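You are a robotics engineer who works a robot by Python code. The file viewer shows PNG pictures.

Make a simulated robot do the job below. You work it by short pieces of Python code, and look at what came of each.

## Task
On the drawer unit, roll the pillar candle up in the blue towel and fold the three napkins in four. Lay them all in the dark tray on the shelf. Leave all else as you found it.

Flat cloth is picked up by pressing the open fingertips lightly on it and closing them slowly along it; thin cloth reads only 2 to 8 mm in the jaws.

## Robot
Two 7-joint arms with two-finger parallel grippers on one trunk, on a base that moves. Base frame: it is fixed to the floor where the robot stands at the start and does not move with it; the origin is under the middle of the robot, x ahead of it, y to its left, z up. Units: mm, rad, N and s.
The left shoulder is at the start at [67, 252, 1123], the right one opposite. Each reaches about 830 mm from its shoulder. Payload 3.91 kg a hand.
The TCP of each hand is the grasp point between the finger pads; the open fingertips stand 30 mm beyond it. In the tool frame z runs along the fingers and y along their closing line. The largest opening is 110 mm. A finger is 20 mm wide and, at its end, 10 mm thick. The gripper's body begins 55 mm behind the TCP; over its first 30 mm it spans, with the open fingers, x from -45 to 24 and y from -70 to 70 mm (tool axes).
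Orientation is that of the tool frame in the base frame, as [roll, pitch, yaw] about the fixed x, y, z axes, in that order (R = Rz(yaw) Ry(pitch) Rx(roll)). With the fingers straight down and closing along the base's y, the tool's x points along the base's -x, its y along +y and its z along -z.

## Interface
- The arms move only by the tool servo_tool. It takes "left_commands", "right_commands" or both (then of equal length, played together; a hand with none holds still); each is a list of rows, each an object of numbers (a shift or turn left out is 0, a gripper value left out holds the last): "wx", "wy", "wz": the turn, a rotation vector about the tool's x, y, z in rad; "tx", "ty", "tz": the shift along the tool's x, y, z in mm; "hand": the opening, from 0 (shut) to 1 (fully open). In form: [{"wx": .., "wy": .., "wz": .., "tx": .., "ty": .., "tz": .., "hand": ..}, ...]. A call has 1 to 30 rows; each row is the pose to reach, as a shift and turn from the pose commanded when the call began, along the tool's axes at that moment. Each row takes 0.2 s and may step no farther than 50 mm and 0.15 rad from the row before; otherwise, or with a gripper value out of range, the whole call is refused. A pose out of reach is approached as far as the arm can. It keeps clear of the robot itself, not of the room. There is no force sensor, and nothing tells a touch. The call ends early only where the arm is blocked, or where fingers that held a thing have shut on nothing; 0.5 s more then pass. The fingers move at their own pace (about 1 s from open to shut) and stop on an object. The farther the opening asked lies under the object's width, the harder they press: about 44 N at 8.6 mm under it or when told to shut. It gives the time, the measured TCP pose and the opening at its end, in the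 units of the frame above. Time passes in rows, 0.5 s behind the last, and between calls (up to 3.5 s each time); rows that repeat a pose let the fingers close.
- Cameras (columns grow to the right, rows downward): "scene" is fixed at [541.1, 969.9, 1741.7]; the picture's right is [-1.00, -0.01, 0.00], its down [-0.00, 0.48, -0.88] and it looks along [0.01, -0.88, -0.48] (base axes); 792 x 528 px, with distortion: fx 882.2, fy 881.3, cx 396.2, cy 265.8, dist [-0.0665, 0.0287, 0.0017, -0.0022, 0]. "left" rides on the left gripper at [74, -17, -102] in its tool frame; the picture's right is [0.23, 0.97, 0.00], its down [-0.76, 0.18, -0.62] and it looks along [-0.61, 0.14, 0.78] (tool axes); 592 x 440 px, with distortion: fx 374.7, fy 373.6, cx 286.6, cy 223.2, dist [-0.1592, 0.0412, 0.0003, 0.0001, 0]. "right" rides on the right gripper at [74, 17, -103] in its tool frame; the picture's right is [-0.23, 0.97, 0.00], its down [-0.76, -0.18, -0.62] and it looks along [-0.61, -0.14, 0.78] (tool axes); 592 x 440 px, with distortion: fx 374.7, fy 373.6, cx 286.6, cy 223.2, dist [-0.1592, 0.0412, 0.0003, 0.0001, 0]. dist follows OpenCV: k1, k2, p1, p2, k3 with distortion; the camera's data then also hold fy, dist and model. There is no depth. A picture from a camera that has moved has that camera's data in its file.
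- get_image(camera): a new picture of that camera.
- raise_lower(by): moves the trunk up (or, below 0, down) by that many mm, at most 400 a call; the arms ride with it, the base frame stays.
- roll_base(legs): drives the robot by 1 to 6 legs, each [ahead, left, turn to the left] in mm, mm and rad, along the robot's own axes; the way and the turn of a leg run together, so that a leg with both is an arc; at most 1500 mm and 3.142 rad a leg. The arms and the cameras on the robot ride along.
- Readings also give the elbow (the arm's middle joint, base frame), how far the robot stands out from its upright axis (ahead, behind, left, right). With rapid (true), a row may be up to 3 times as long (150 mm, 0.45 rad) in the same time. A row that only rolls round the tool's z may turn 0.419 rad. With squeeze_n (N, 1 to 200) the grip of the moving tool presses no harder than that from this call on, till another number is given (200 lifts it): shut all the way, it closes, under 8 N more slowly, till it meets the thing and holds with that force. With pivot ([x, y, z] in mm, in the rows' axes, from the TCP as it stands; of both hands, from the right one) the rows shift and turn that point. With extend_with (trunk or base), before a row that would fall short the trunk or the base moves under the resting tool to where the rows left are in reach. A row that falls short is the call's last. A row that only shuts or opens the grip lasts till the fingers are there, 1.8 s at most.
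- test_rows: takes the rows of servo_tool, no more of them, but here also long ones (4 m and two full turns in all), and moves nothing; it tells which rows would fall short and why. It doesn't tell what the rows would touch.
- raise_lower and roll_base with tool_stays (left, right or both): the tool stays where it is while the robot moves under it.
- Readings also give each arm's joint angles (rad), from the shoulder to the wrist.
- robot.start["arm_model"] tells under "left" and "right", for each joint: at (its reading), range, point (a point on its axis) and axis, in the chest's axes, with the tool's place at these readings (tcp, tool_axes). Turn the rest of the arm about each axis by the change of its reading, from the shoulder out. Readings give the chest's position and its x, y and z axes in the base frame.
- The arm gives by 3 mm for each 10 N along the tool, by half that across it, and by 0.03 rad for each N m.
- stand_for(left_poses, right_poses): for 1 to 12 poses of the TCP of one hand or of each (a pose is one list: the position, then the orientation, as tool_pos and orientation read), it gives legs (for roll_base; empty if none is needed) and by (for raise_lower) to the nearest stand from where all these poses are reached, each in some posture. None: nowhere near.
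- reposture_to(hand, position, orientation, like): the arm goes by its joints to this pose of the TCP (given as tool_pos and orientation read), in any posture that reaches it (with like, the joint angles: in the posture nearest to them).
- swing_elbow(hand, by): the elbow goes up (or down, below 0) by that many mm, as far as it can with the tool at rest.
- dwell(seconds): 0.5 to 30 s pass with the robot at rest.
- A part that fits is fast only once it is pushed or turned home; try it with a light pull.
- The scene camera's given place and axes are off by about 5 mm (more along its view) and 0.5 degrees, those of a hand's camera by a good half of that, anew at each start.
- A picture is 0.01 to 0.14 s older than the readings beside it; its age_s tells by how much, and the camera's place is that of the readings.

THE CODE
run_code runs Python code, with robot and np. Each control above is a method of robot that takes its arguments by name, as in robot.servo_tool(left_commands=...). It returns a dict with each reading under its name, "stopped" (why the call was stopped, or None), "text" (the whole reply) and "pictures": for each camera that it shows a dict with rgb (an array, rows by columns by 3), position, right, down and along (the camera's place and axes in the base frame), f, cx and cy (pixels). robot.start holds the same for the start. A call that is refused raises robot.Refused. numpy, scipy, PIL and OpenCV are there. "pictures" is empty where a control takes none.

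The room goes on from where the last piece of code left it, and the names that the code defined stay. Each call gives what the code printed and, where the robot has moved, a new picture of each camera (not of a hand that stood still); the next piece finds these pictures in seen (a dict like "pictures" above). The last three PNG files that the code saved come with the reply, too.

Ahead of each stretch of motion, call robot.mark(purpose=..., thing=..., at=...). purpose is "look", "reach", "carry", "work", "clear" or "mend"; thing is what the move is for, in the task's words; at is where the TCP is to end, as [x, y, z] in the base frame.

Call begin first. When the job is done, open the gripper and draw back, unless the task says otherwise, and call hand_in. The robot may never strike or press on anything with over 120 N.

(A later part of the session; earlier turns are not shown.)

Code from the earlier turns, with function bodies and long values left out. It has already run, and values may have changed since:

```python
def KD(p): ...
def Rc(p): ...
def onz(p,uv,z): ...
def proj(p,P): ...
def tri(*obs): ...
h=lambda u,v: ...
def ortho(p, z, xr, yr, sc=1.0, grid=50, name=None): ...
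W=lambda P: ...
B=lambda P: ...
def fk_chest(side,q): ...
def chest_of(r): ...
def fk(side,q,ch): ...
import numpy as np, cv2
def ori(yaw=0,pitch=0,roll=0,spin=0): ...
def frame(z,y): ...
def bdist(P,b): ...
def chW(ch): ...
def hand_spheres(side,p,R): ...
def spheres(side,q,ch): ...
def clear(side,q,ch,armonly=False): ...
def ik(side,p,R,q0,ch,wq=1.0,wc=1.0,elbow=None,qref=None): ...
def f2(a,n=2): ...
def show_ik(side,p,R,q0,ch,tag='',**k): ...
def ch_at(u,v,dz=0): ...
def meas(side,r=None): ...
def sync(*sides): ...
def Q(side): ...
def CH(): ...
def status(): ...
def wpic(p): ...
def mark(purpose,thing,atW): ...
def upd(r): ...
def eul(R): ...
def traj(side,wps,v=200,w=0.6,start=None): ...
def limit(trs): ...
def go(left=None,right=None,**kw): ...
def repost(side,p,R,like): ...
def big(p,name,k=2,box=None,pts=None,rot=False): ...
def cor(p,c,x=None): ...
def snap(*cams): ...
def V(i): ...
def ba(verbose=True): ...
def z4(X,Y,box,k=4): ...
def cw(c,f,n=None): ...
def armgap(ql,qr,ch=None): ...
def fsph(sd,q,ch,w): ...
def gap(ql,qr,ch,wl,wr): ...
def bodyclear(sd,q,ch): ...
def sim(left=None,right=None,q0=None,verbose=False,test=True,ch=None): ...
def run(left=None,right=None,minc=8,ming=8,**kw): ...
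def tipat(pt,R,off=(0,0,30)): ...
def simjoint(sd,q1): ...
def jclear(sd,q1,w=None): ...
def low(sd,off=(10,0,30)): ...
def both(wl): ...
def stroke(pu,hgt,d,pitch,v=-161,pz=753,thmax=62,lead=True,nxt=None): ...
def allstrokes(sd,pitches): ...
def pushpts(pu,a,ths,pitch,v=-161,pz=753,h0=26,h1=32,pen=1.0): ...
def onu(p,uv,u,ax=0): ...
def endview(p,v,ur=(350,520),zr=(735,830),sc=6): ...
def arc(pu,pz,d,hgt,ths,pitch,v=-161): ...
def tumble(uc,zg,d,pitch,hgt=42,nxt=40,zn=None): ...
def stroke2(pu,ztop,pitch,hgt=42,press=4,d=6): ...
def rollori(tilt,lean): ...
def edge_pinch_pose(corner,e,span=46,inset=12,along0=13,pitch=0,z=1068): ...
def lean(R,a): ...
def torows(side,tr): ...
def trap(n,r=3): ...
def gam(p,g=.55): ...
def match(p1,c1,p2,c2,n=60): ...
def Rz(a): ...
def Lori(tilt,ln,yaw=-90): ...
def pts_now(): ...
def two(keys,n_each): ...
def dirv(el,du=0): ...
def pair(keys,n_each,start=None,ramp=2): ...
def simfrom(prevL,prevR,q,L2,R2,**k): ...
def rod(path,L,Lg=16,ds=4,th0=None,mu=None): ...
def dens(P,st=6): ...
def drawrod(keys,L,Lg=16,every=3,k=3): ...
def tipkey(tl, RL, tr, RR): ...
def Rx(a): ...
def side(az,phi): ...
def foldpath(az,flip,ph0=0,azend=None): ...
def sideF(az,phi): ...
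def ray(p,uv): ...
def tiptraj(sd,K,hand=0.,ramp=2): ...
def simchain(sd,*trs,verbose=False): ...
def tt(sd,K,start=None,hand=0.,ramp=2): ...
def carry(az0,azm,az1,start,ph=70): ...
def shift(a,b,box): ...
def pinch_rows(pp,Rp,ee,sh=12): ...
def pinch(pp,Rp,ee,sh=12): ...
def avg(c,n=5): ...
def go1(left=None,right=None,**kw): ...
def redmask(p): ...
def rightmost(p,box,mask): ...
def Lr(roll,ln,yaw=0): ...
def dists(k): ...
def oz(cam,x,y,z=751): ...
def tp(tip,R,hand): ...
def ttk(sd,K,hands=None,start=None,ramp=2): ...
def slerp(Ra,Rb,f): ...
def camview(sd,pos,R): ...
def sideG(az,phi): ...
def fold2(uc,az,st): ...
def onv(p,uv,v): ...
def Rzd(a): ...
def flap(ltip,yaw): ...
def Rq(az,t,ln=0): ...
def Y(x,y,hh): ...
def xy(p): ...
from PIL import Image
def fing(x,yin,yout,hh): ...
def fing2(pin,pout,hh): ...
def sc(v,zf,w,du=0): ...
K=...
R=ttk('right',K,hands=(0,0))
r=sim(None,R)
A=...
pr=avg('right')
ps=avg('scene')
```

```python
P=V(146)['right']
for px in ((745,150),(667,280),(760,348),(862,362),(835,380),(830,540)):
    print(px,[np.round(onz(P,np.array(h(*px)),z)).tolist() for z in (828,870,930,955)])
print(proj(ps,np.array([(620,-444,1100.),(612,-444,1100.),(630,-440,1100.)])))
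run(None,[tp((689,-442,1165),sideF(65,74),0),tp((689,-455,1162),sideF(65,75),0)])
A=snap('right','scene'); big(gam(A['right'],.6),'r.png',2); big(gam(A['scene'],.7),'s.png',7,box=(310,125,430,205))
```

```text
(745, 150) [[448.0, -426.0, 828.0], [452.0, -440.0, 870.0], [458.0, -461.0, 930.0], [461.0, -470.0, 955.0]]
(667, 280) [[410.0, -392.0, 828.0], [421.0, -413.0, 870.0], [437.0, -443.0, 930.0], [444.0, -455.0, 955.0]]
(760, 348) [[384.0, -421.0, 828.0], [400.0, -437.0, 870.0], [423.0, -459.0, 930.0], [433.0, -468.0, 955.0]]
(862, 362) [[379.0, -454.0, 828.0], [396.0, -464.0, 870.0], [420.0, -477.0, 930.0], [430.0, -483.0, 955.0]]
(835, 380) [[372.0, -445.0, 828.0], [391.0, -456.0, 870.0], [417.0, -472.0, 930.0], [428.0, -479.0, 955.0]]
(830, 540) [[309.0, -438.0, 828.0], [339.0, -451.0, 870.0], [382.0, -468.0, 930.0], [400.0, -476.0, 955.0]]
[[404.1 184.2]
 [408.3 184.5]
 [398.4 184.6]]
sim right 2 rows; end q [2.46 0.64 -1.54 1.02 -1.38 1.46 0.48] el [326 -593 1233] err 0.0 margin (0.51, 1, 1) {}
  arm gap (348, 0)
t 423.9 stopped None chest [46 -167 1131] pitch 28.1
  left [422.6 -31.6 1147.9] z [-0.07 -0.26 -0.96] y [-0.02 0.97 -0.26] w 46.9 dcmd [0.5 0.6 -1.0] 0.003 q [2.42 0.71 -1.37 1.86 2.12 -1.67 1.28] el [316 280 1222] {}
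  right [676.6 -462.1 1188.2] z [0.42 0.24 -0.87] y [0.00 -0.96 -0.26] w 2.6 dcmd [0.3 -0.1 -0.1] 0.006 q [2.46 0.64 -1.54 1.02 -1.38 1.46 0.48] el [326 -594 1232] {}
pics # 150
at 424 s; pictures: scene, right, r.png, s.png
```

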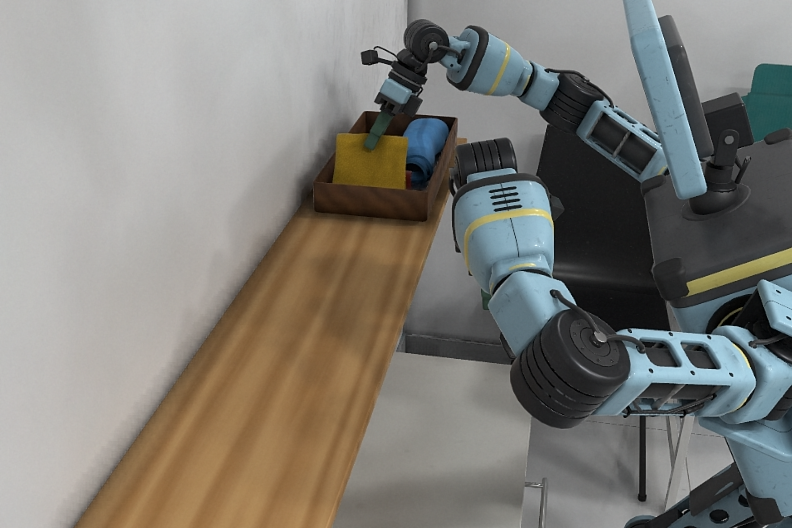

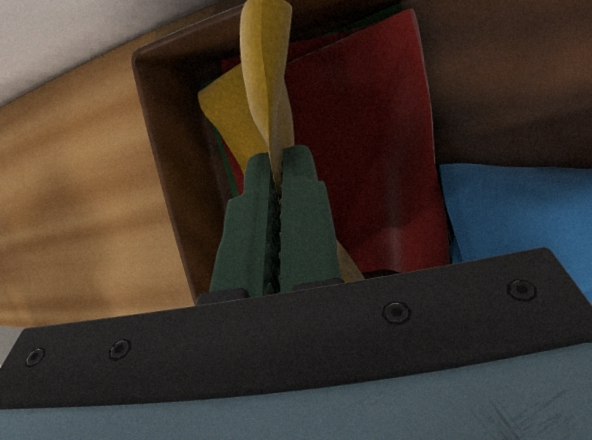

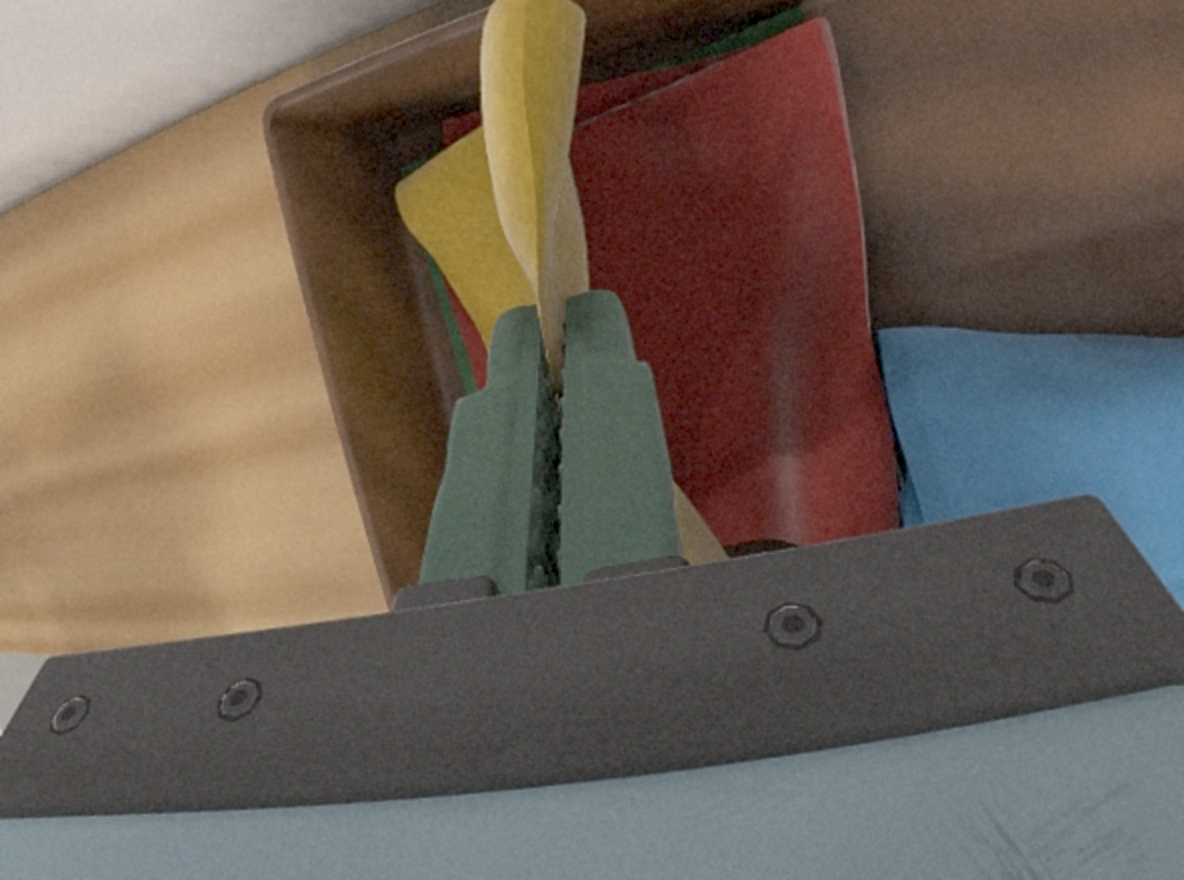

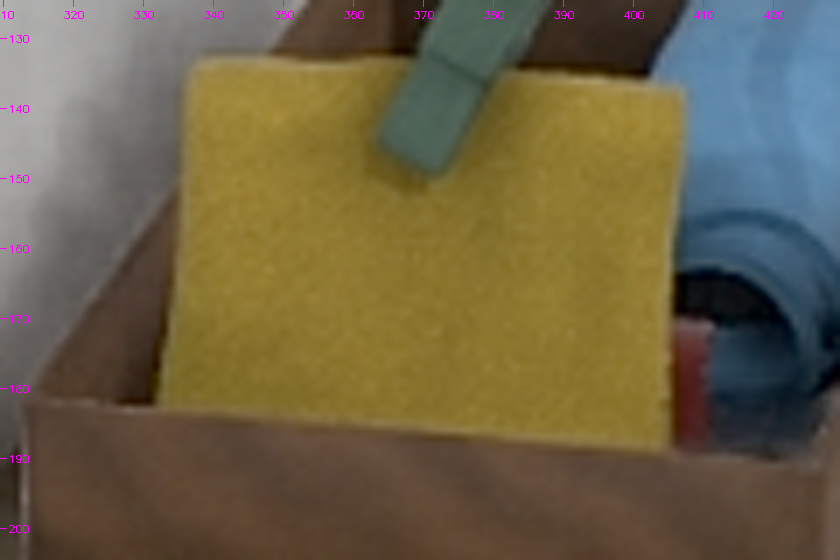

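```python
print(tri((A['right'],h(824,17)),(V(107)['scene'],(343.5,164.5))))
print([np.round(onz(A['right'],np.array(h(*px)),1098)) for px in ((396,190),(440,275),(490,345))])
R=ttk('right',[((688,-467,1142),sideF(65,77),2),((688,-476,1120),sideF(65,80),3)],hands=(0,0))
run(None,R)
A=snap('right','scene'); big(gam(A['right'],.6),'r.png',2); big(gam(A['scene'],.7),'s.png',7,box=(310,125,430,205))
```

```text
(array([ 751.5, -515.1, 1100.6]), [1.3, 1.3])
[array([ 738., -385., 1098.]), array([ 710., -394., 1098.]), array([ 686., -405., 1098.])]
sim right 5 rows; end q [2.42 0.70 -1.59 1.13 -1.45 1.42 0.49] el [320 -610 1217] err 0.0 margin (0.51, 1, 0) {'tray': (45, 4)}
  arm gap (361, 0)
t 425.5 stopped None chest [46 -166 1131] pitch 28.1
  left [422.6 -31.5 1147.9] z [-0.07 -0.26 -0.96] y [-0.02 0.97 -0.26] w 46.9 dcmd [0.6 0.7 -1.0] 0.003 q [2.42 0.71 -1.37 1.86 2.12 -1.67 1.28] el [316 280 1222] {}
  right [676.2 -480.2 1147.1] z [0.42 0.16 -0.89] y [0.00 -0.98 -0.18] w 2.6 dcmd [0.9 0.5 0.3] 0.002 q [2.42 0.70 -1.58 1.12 -1.46 1.42 0.48] el [321 -609 1217] {'tray': 45}
pics # 151
at 426 s; pictures: scene, right, r.png, s.png
```

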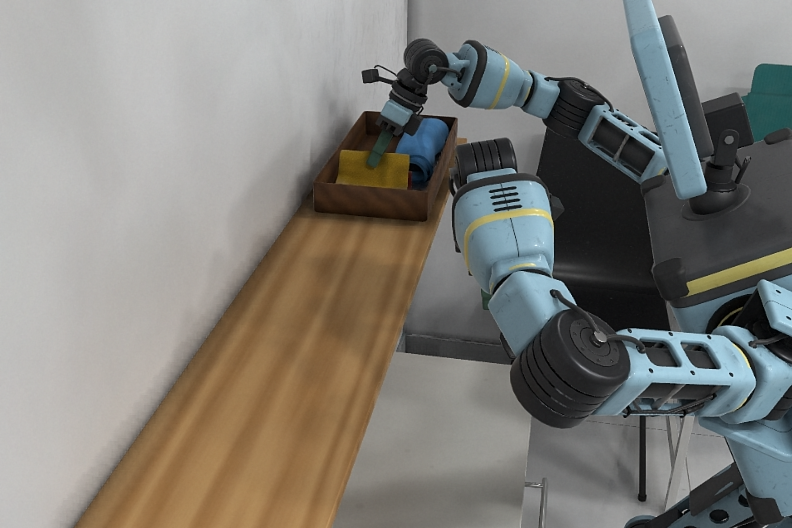

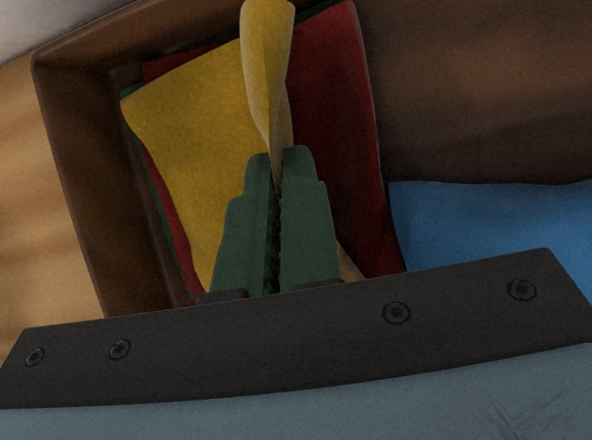

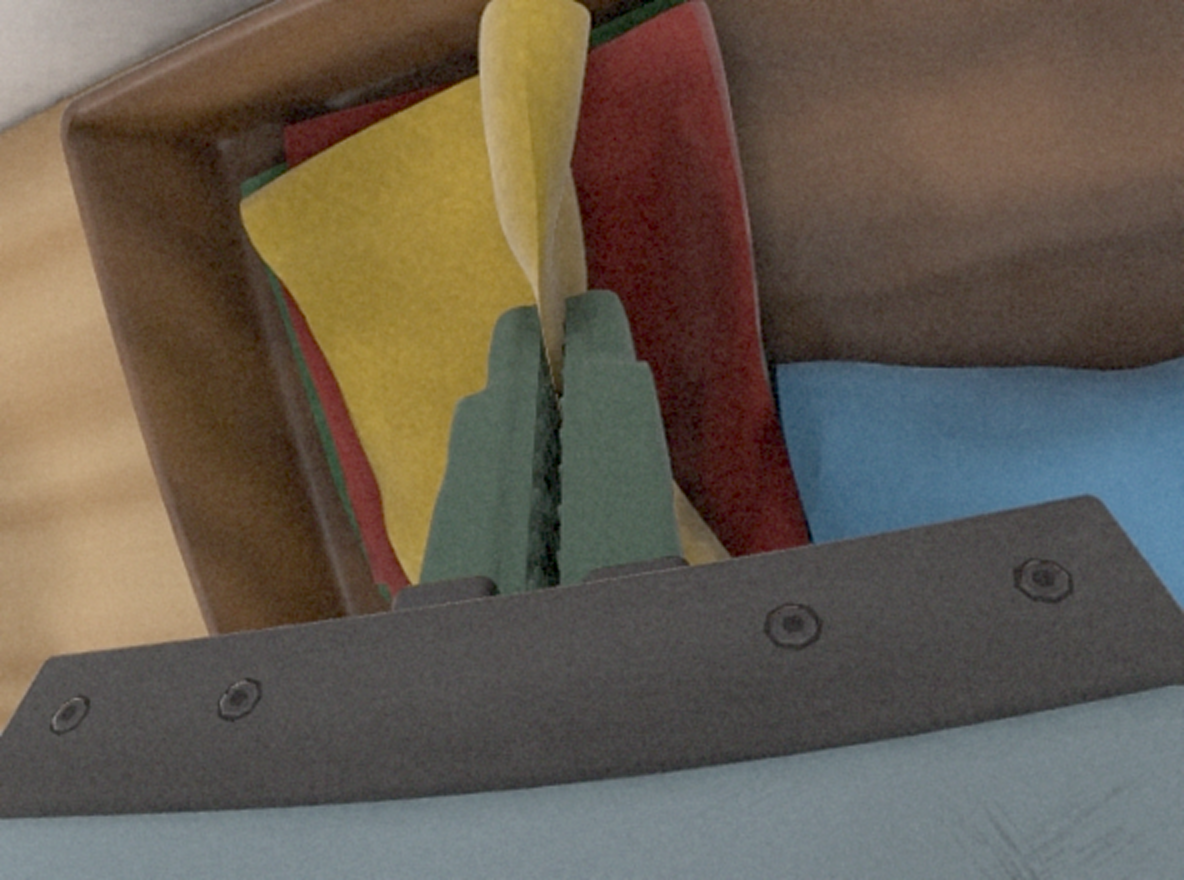

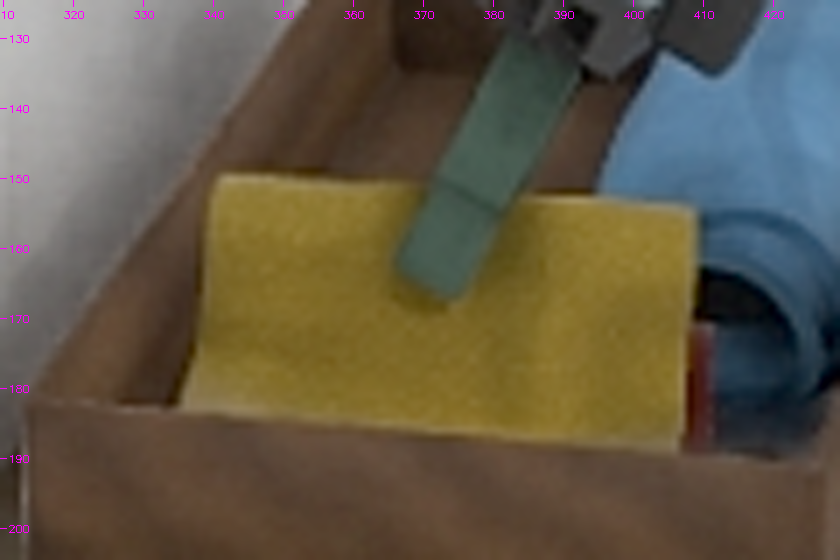

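```python
Rr=sideF(65,80)
R=[tp((688,-477,1117),Rr,.06),tp((688,-483,1118),Rr,.16),tp((688,-490,1121),Rr,.26),tp((688,-494,1126),Rr,.3),tp((686,-495,1144),Rr,.3),tp((680,-492,1172),Rr,.34),tp((668,-487,1200),sideF(66,79),.45),tp((655,-482,1214),sideF(67,78),.55)]
mark('clear','yellow napkin',R[-1][0]); run(None,R)
A=snap('right','scene'); big(gam(A['right'],.7),'r.png',2); big(A['scene'],'s.png',5,box=(300,100,470,230))
```

```text
sim right 8 rows; end q [2.57 0.65 -1.53 0.99 -1.38 1.63 0.44] el [311 -597 1259] err 0.0 margin (0.38, 6, 7) {'tray': (42, 0)}
  arm gap (370, 0)
t 427.6 stopped None chest [46 -166 1131] pitch 28.1
  left [422.6 -31.6 1147.8] z [-0.07 -0.26 -0.96] y [-0.02 0.97 -0.26] w 46.9 dcmd [0.5 0.6 -1.1] 0.003 q [2.42 0.71 -1.37 1.86 2.12 -1.67 1.28] el [316 280 1222] {}
  right [643.6 -487.9 1241.2] z [0.39 0.19 -0.90] y [0.00 -0.98 -0.20] w 61.1 dcmd [0.3 -0.2 0.2] 0.003 q [2.56 0.65 -1.51 0.99 -1.40 1.63 0.44] el [312 -597 1258] {}
pics # 152
at 428 s; pictures: scene, right, r.png, s.png
```

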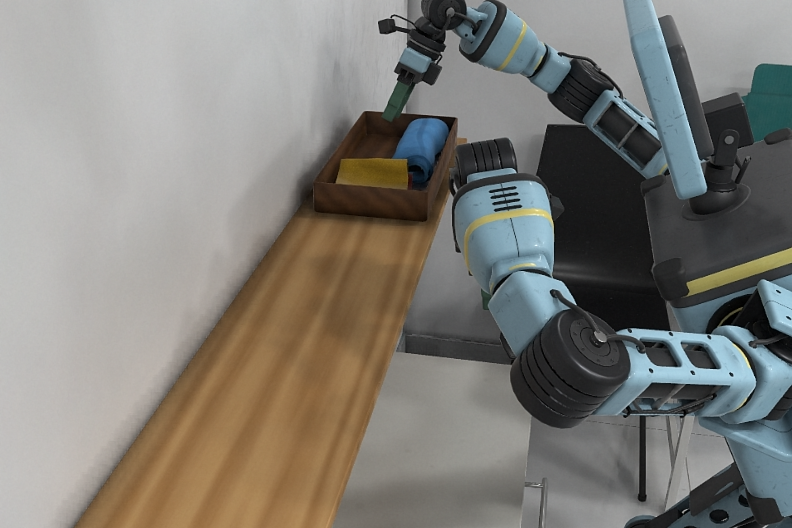

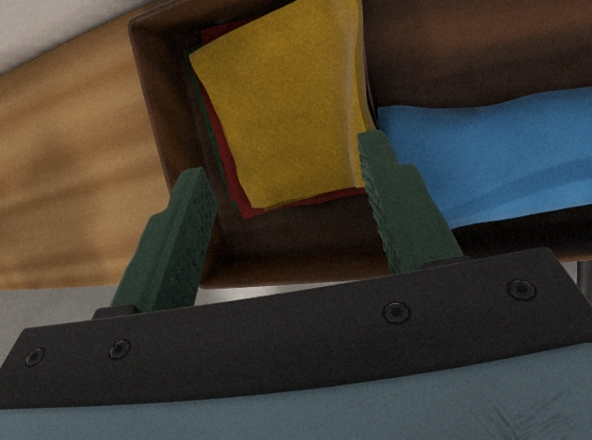

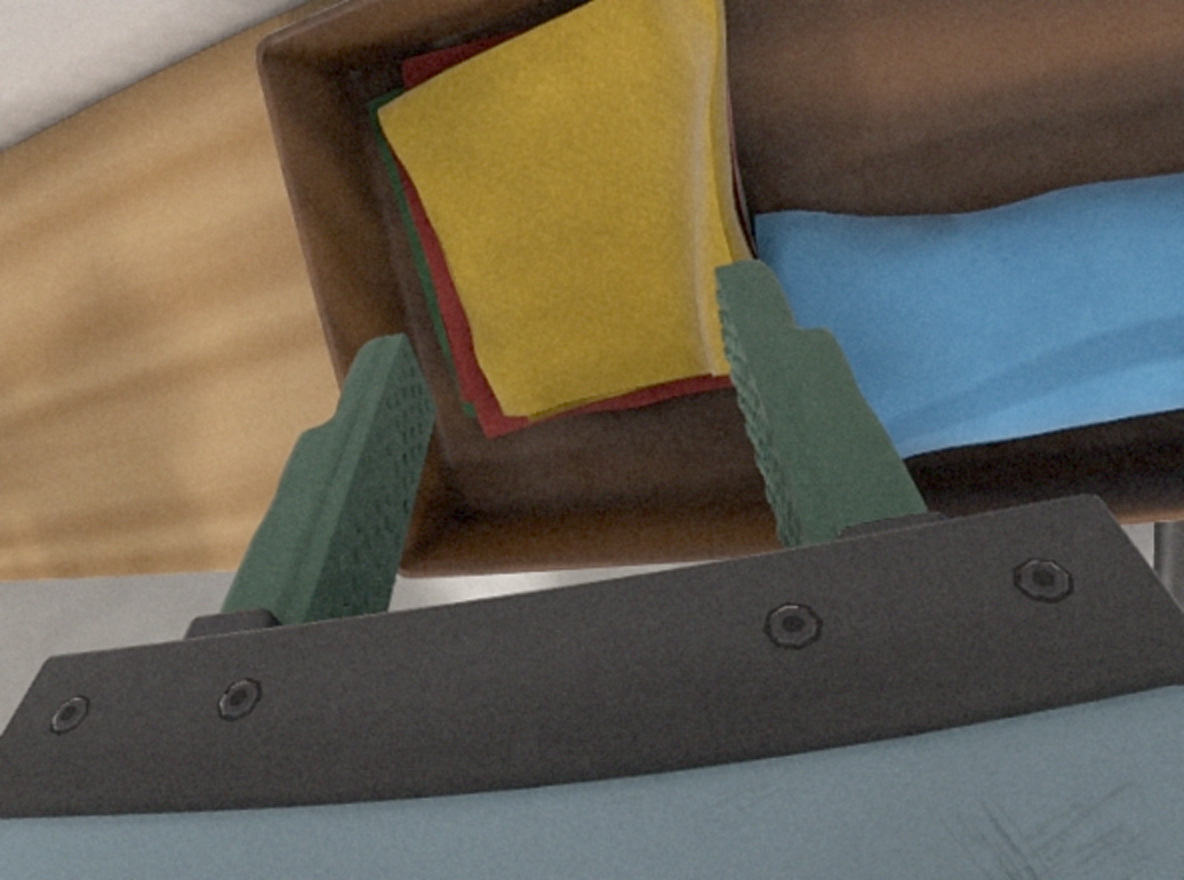

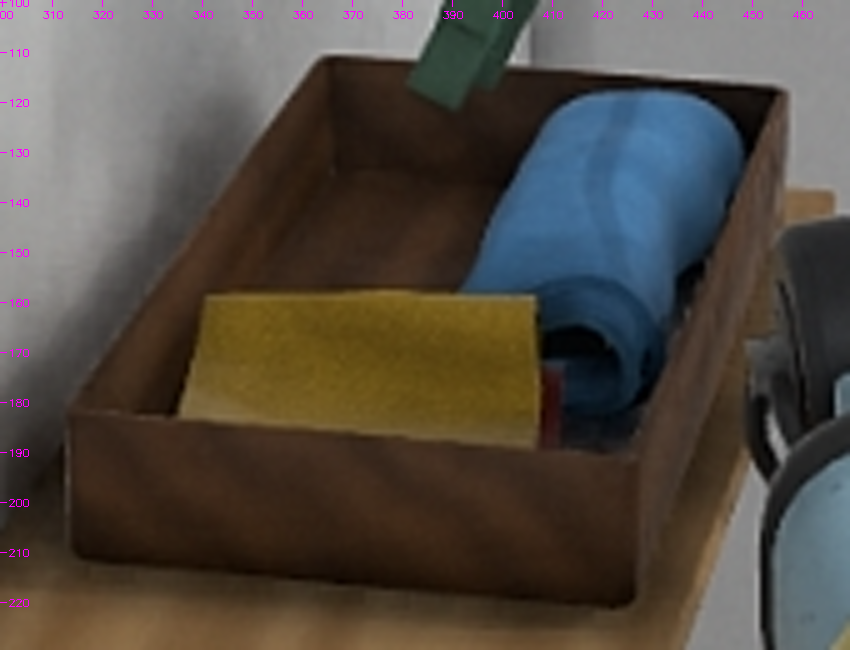

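```python
pr=avg('right'); ps=avg('scene')
big(gam(pr,.7),'r.png',5,box=(230,0,420,225))
for px in ((712,376),(722,372),(730,372)): print(px,tri((pr,h(*px)),(ps,(406.8,159))))
def crossheight(px_r,row_fn):
    best=None
    for z in np.arange(1090,1150,.5):
        P=onz(pr,np.array(h(*px_r)),z); q=proj(ps,P); e=abs(q[1]-row_fn(q[0]))
        if best is None or e<best[0]: best=(e,np.round(P))
    return best
for px in ((722,10),(712,60),(713,150),(722,220),(730,255)): print(px,crossheight(px,lambda x:158.3))
print(tri((pr,h(377,110)),(V(151)['right'],h(241,203))))
print([np.round(onz(pr,np.array(h(*p)),1100)) for p in ((505,415),(484,437),(440,255))])
```

```text
pics # 153
pics # 154
(712, 376) (array([ 624.9, -498.5, 1128.7]), [0.1, 0.1])
(722, 372) (array([ 625.4, -501.6, 1127.5]), [0.1, 0.1])
(730, 372) (array([ 625.3, -503.8, 1126.7]), [0.4, 0.4])
(722, 10) (np.float64(0.01563077574331828), array([ 732., -520., 1114.]))
(712, 60) (np.float64(0.11851487835923535), array([ 718., -514., 1117.]))
(713, 150) (np.float64(0.004071240707048673), array([ 692., -510., 1120.]))
(722, 220) (np.float64(0.00718892417319239), array([ 671., -509., 1122.]))
(730, 255) (np.float64(0.052049075846639425), array([ 660., -510., 1123.]))
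(array([ 738.2, -390.8, 1097.2]), [0.1, 0.1])
[array([ 616., -414., 1100.]), array([ 609., -403., 1100.]), array([ 680., -403., 1100.])]
at 428 s; pictures: r.png
```

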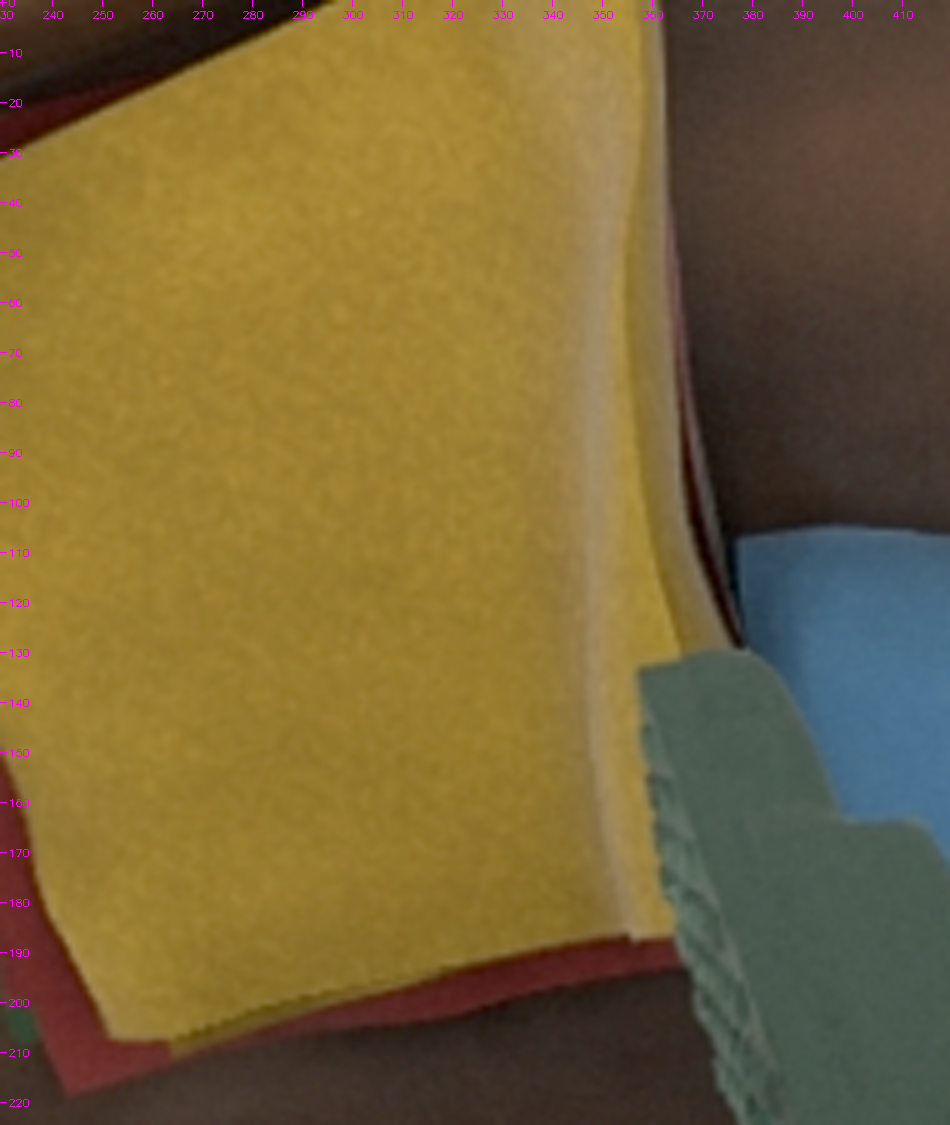

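```python
R=ttk('right',[((570,-485,1228),sideF(69,77),3),((470,-490,1215),sideF(73,74),4)],hands=(.6,.9))
r=sim(None,R)
if r['ok'] and r['clear']>30:
    mark('clear','dark tray',R[-1][0]); run(None,R)
A=snap('right','scene','left'); big(A['scene'],'s.png',2); big(gam(A['right'],.7),'r.png',2)
s0=robot.start['pictures']['scene']['rgb']
Image.fromarray(np.vstack([s0,A['scene']['rgb']]).astype(np.uint8)).save('cmp.png')
```

```text
sim right 7 rows; end q [2.69 1.08 -1.46 1.69 -1.15 1.77 0.80] el [210 -698 1232] err 0.1 margin (0.23, 6, 6) {}
  arm gap (347, 6)
sim right 7 rows; end q [2.69 1.08 -1.46 1.69 -1.15 1.77 0.80] el [210 -698 1232] err 0.1 margin (0.23, 6, 6) {}
  arm gap (347, 6)
t 429.4 stopped None chest [46 -166 1133] pitch 27.9
  left [422.6 -31.4 1147.9] z [-0.07 -0.26 -0.96] y [-0.02 0.97 -0.26] w 46.9 dcmd [0.6 0.8 -1.0] 0.003 q [2.41 0.71 -1.37 1.86 2.12 -1.66 1.28] el [315 281 1223] {}
  right [461.7 -497.0 1242.6] z [0.29 0.26 -0.92] y [-0.00 -0.96 -0.27] w 99.0 dcmd [0.5 0.9 0.0] 0.005 q [2.65 1.08 -1.42 1.70 -1.16 1.78 0.81] el [213 -698 1230] {}
pics # 155
at 429 s; pictures: scene, right, s.png, r.png, cmp.png
```

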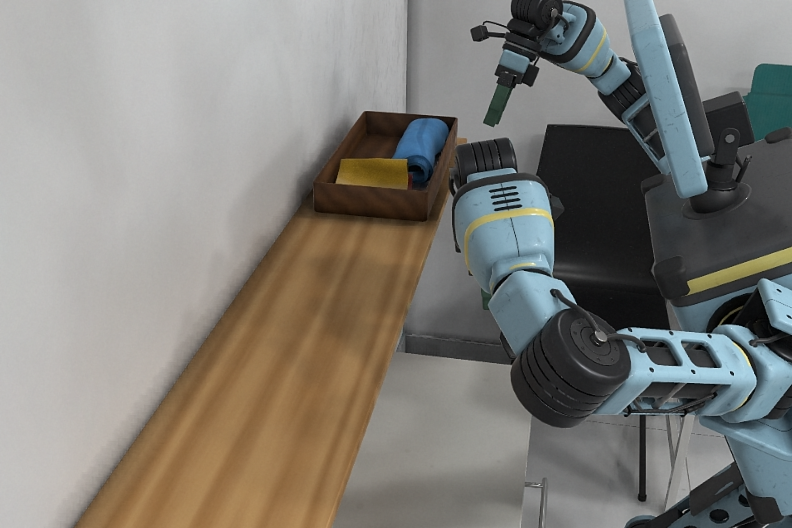

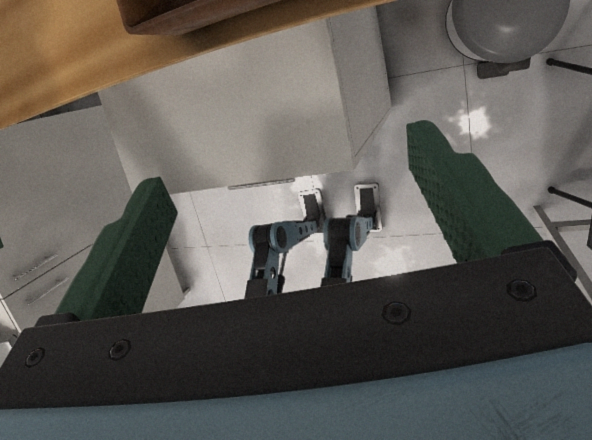

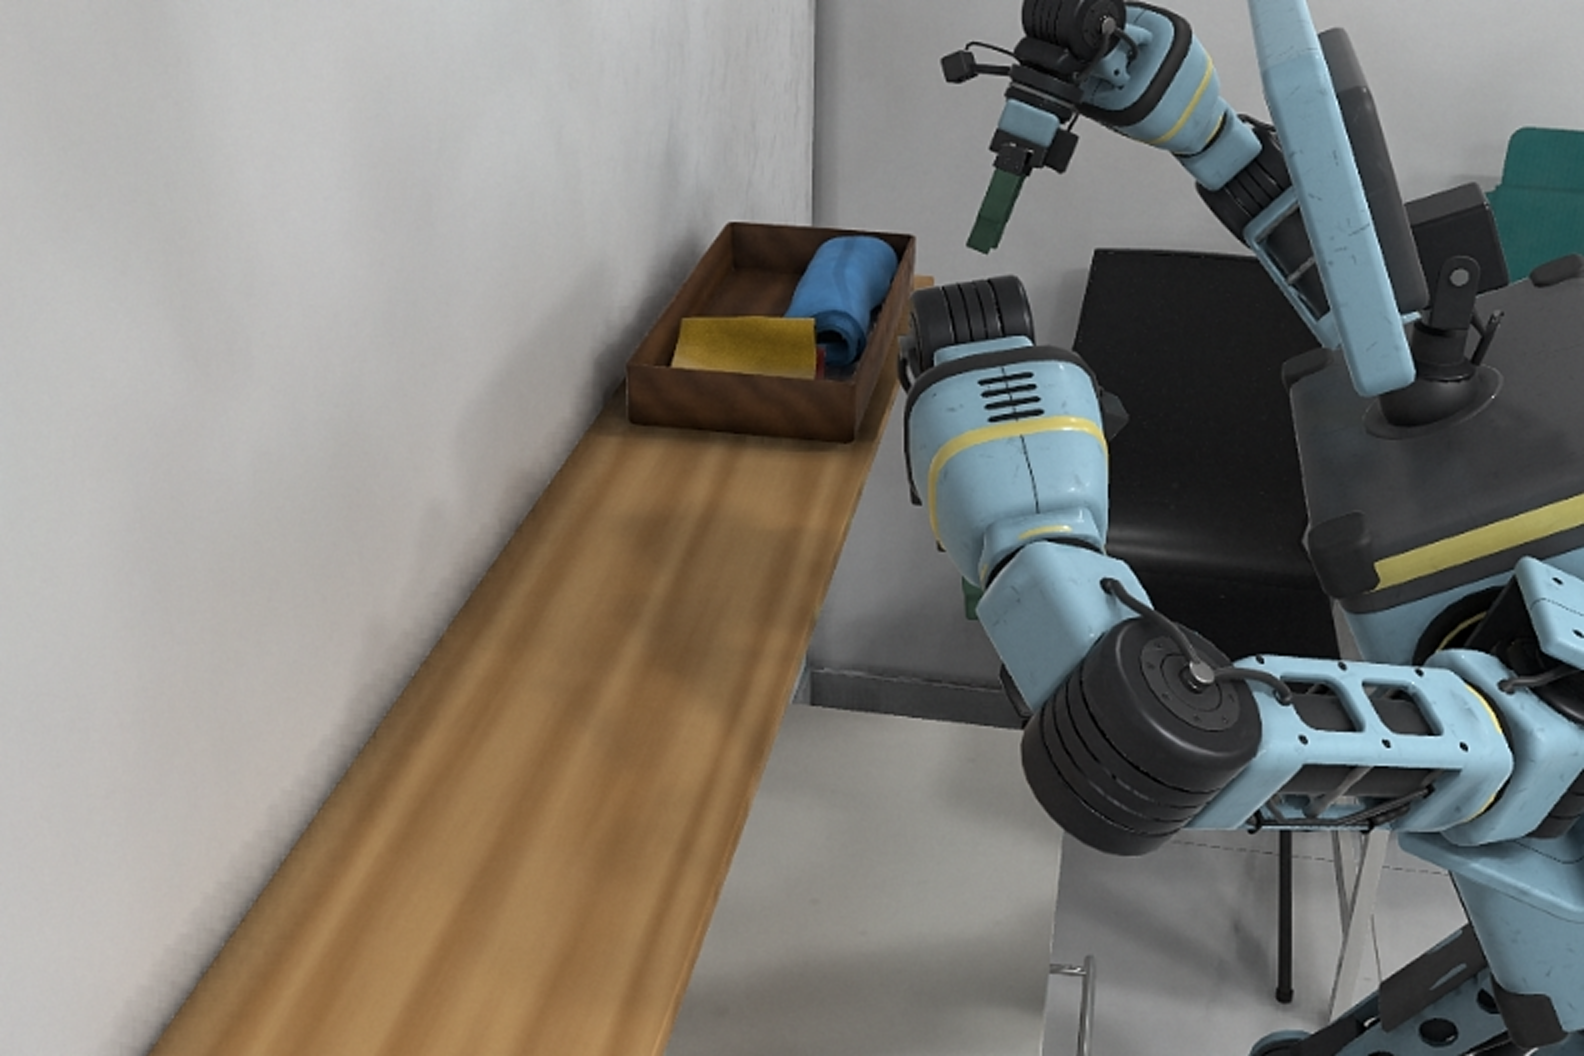

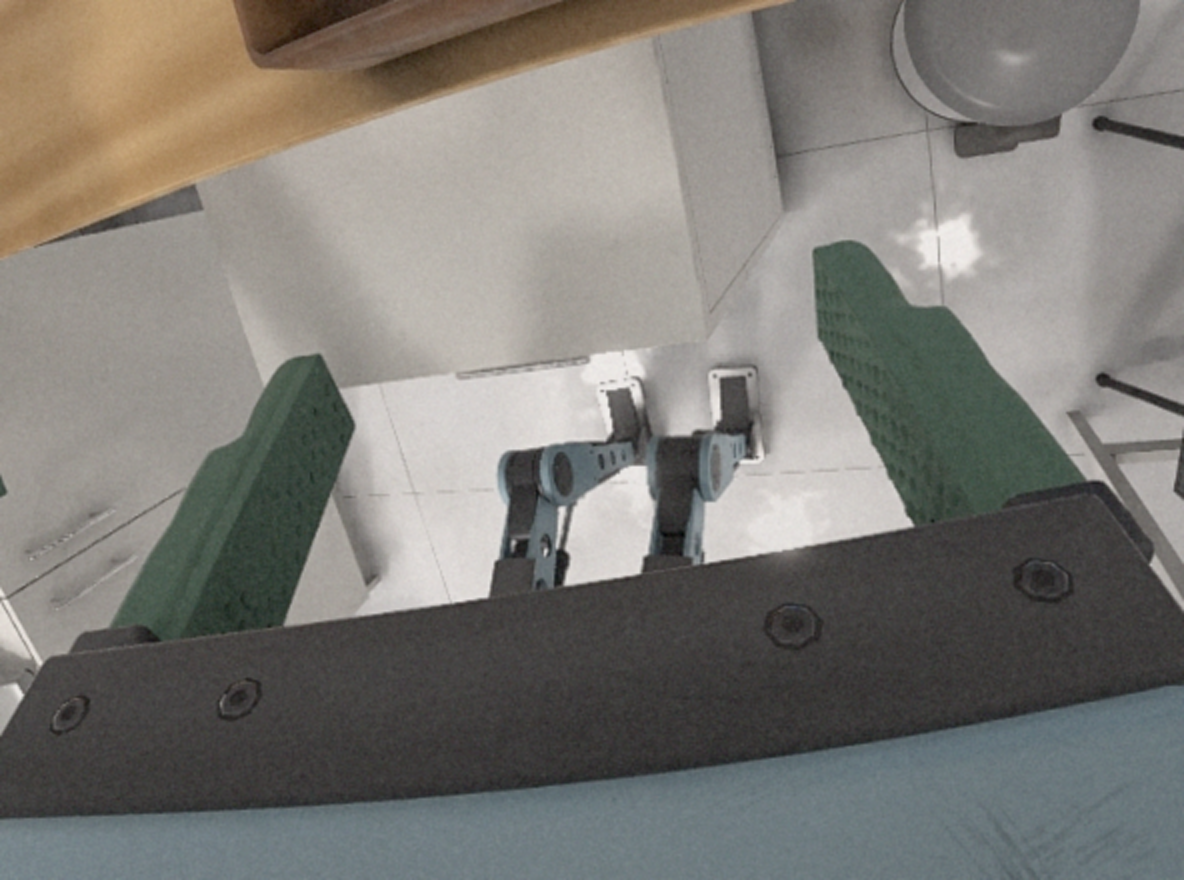

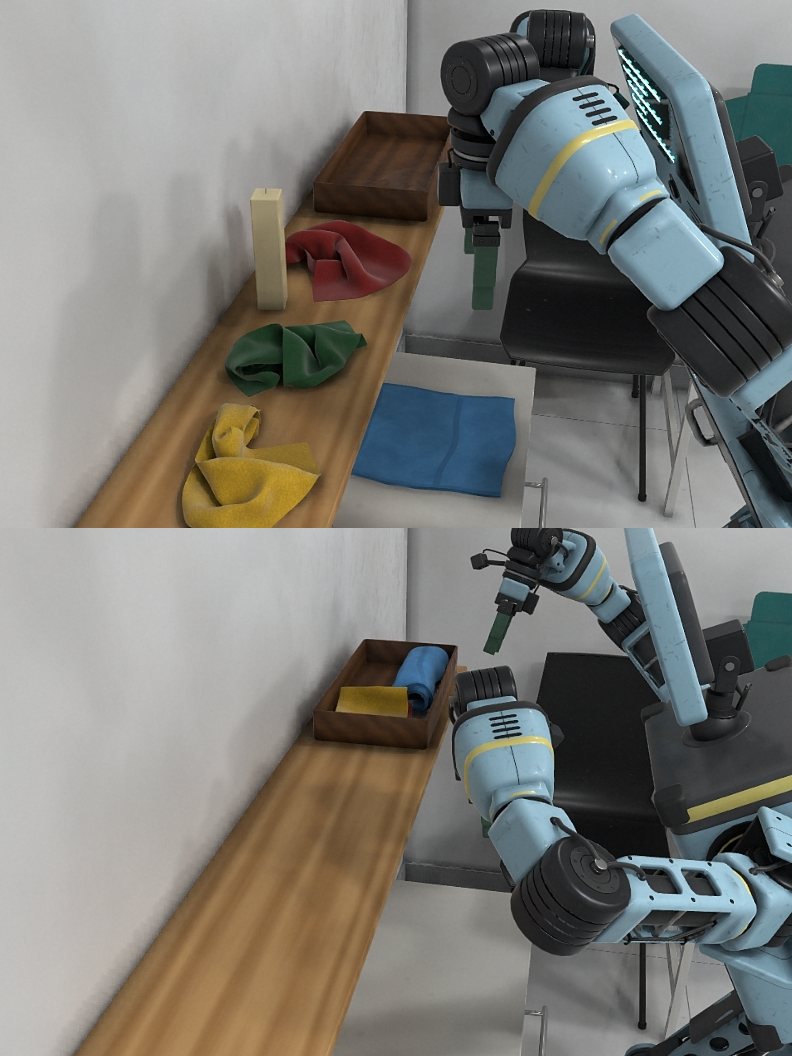

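```python
from PIL import Image
r = robot.get_image(camera="scene")
p = r["pictures"]["scene"]
im = Image.fromarray(np.asarray(p["rgb"]).astype(np.uint8))
im.resize((1584,1056), Image.LANCZOS).save("final_scene.png")
r2 = robot.get_image(camera="left")
Image.fromarray(np.asarray(r2["pictures"]["left"]["rgb"]).astype(np.uint8)).resize((1184,880), Image.LANCZOS).save("final_left.png")
r3 = robot.get_image(camera="right")
Image.fromarray(np.asarray(r3["pictures"]["right"]["rgb"]).astype(np.uint8)).resize((1184,880), Image.LANCZOS).save("final_right.png")
print(r["text"][:1500])
```

```text
taken
at 429 s; pictures: final_scene.png, final_left.png, final_right.png
```

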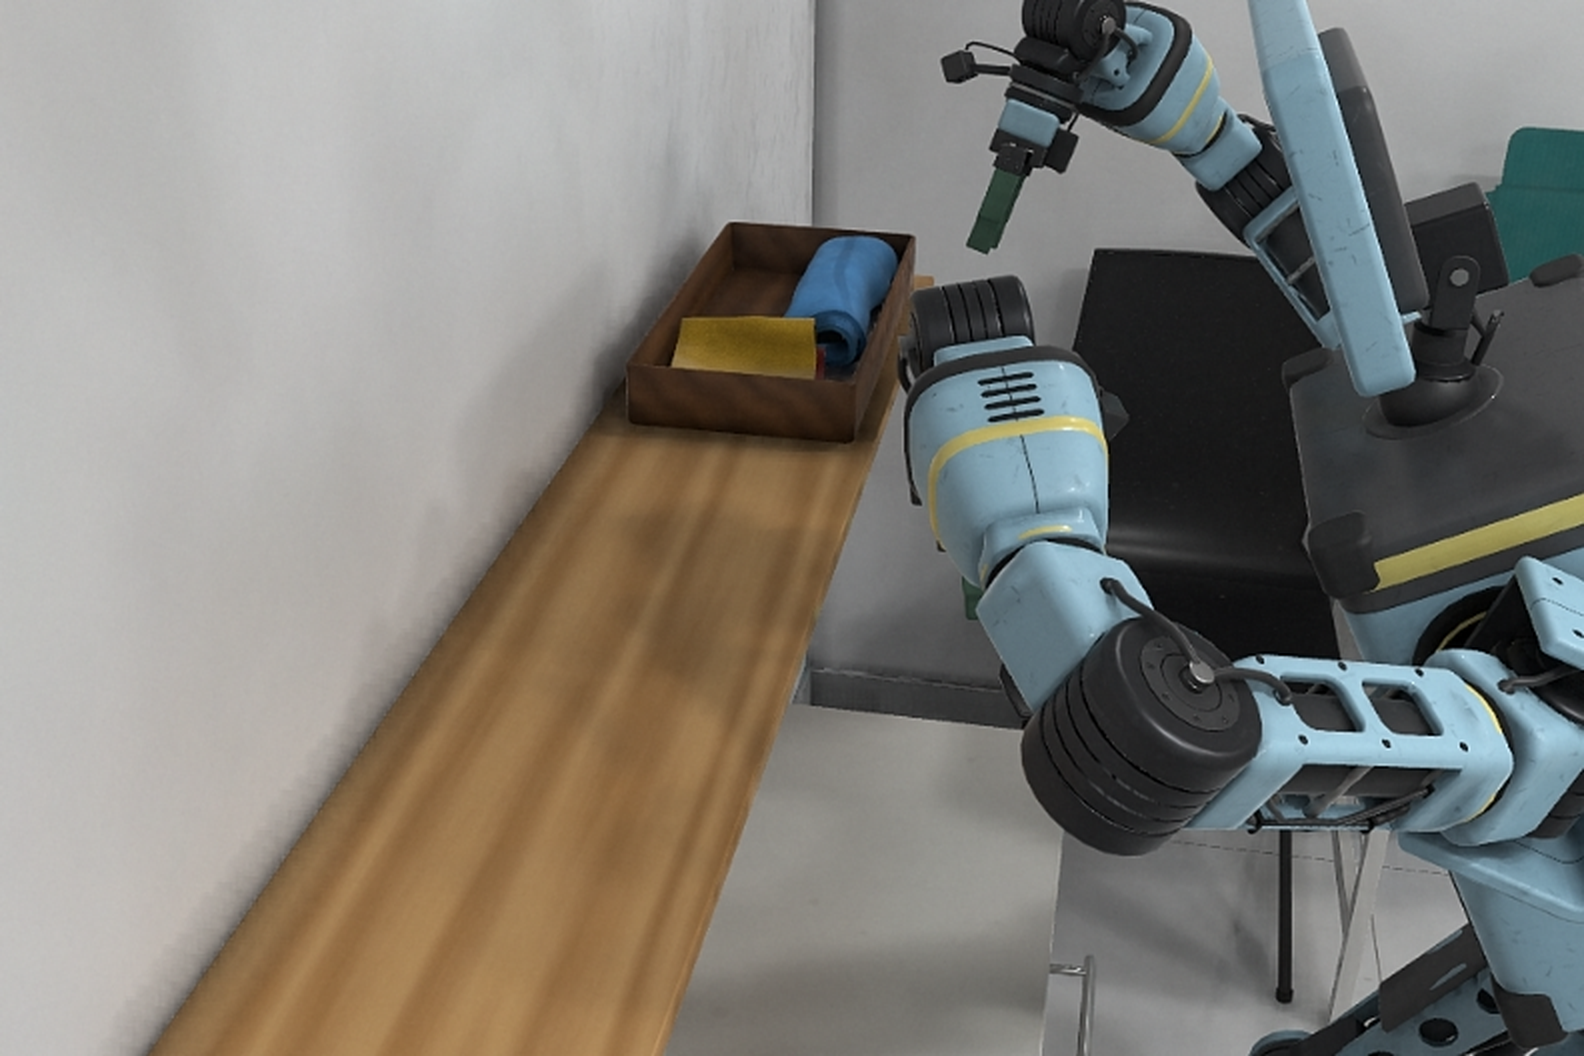

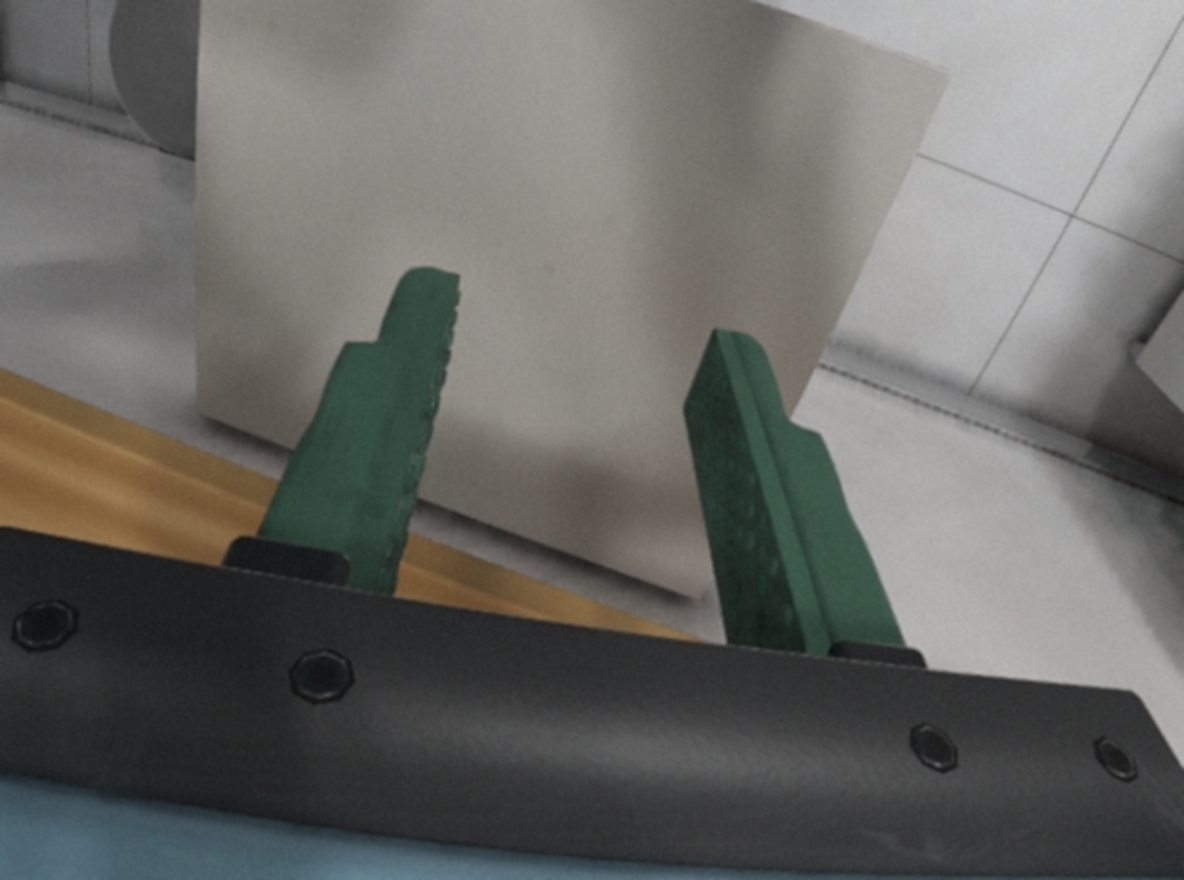

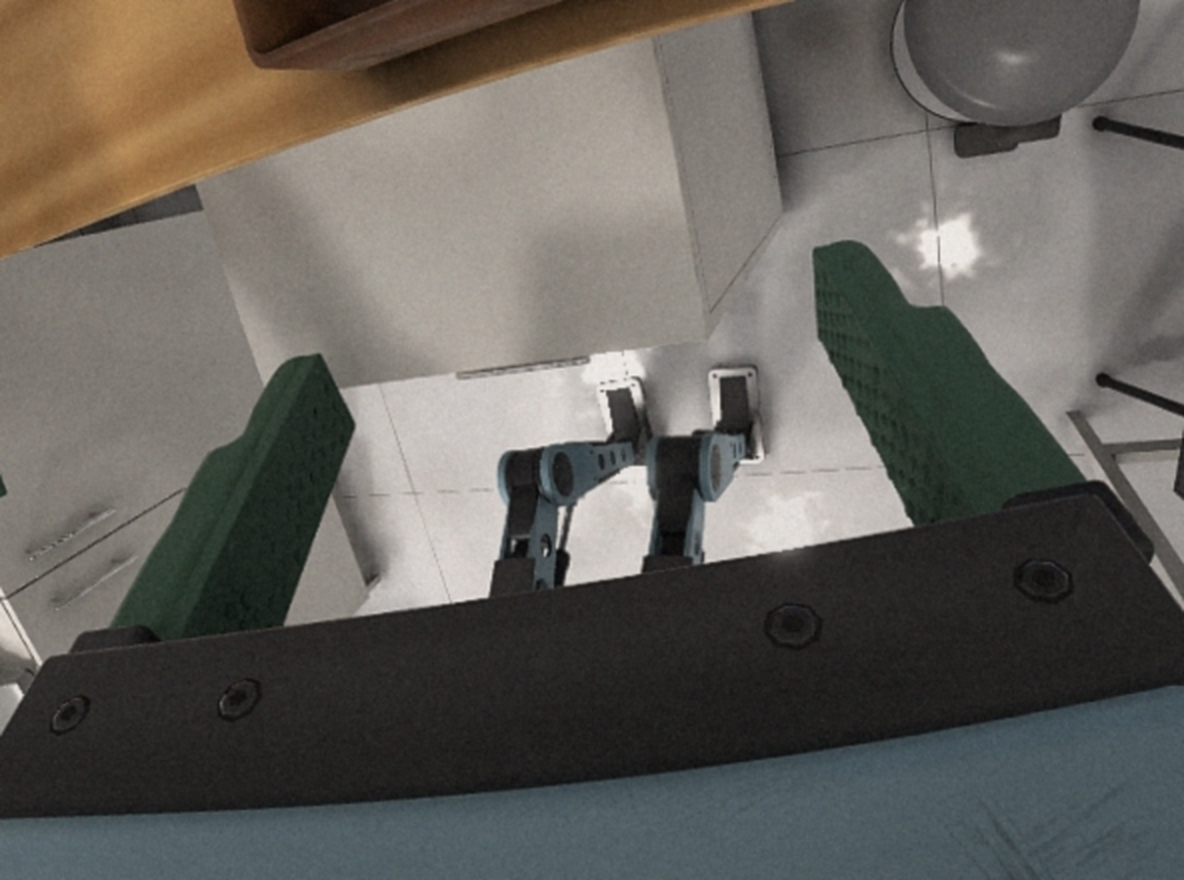

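Request:
hand_in()

```text
Handed in.
```

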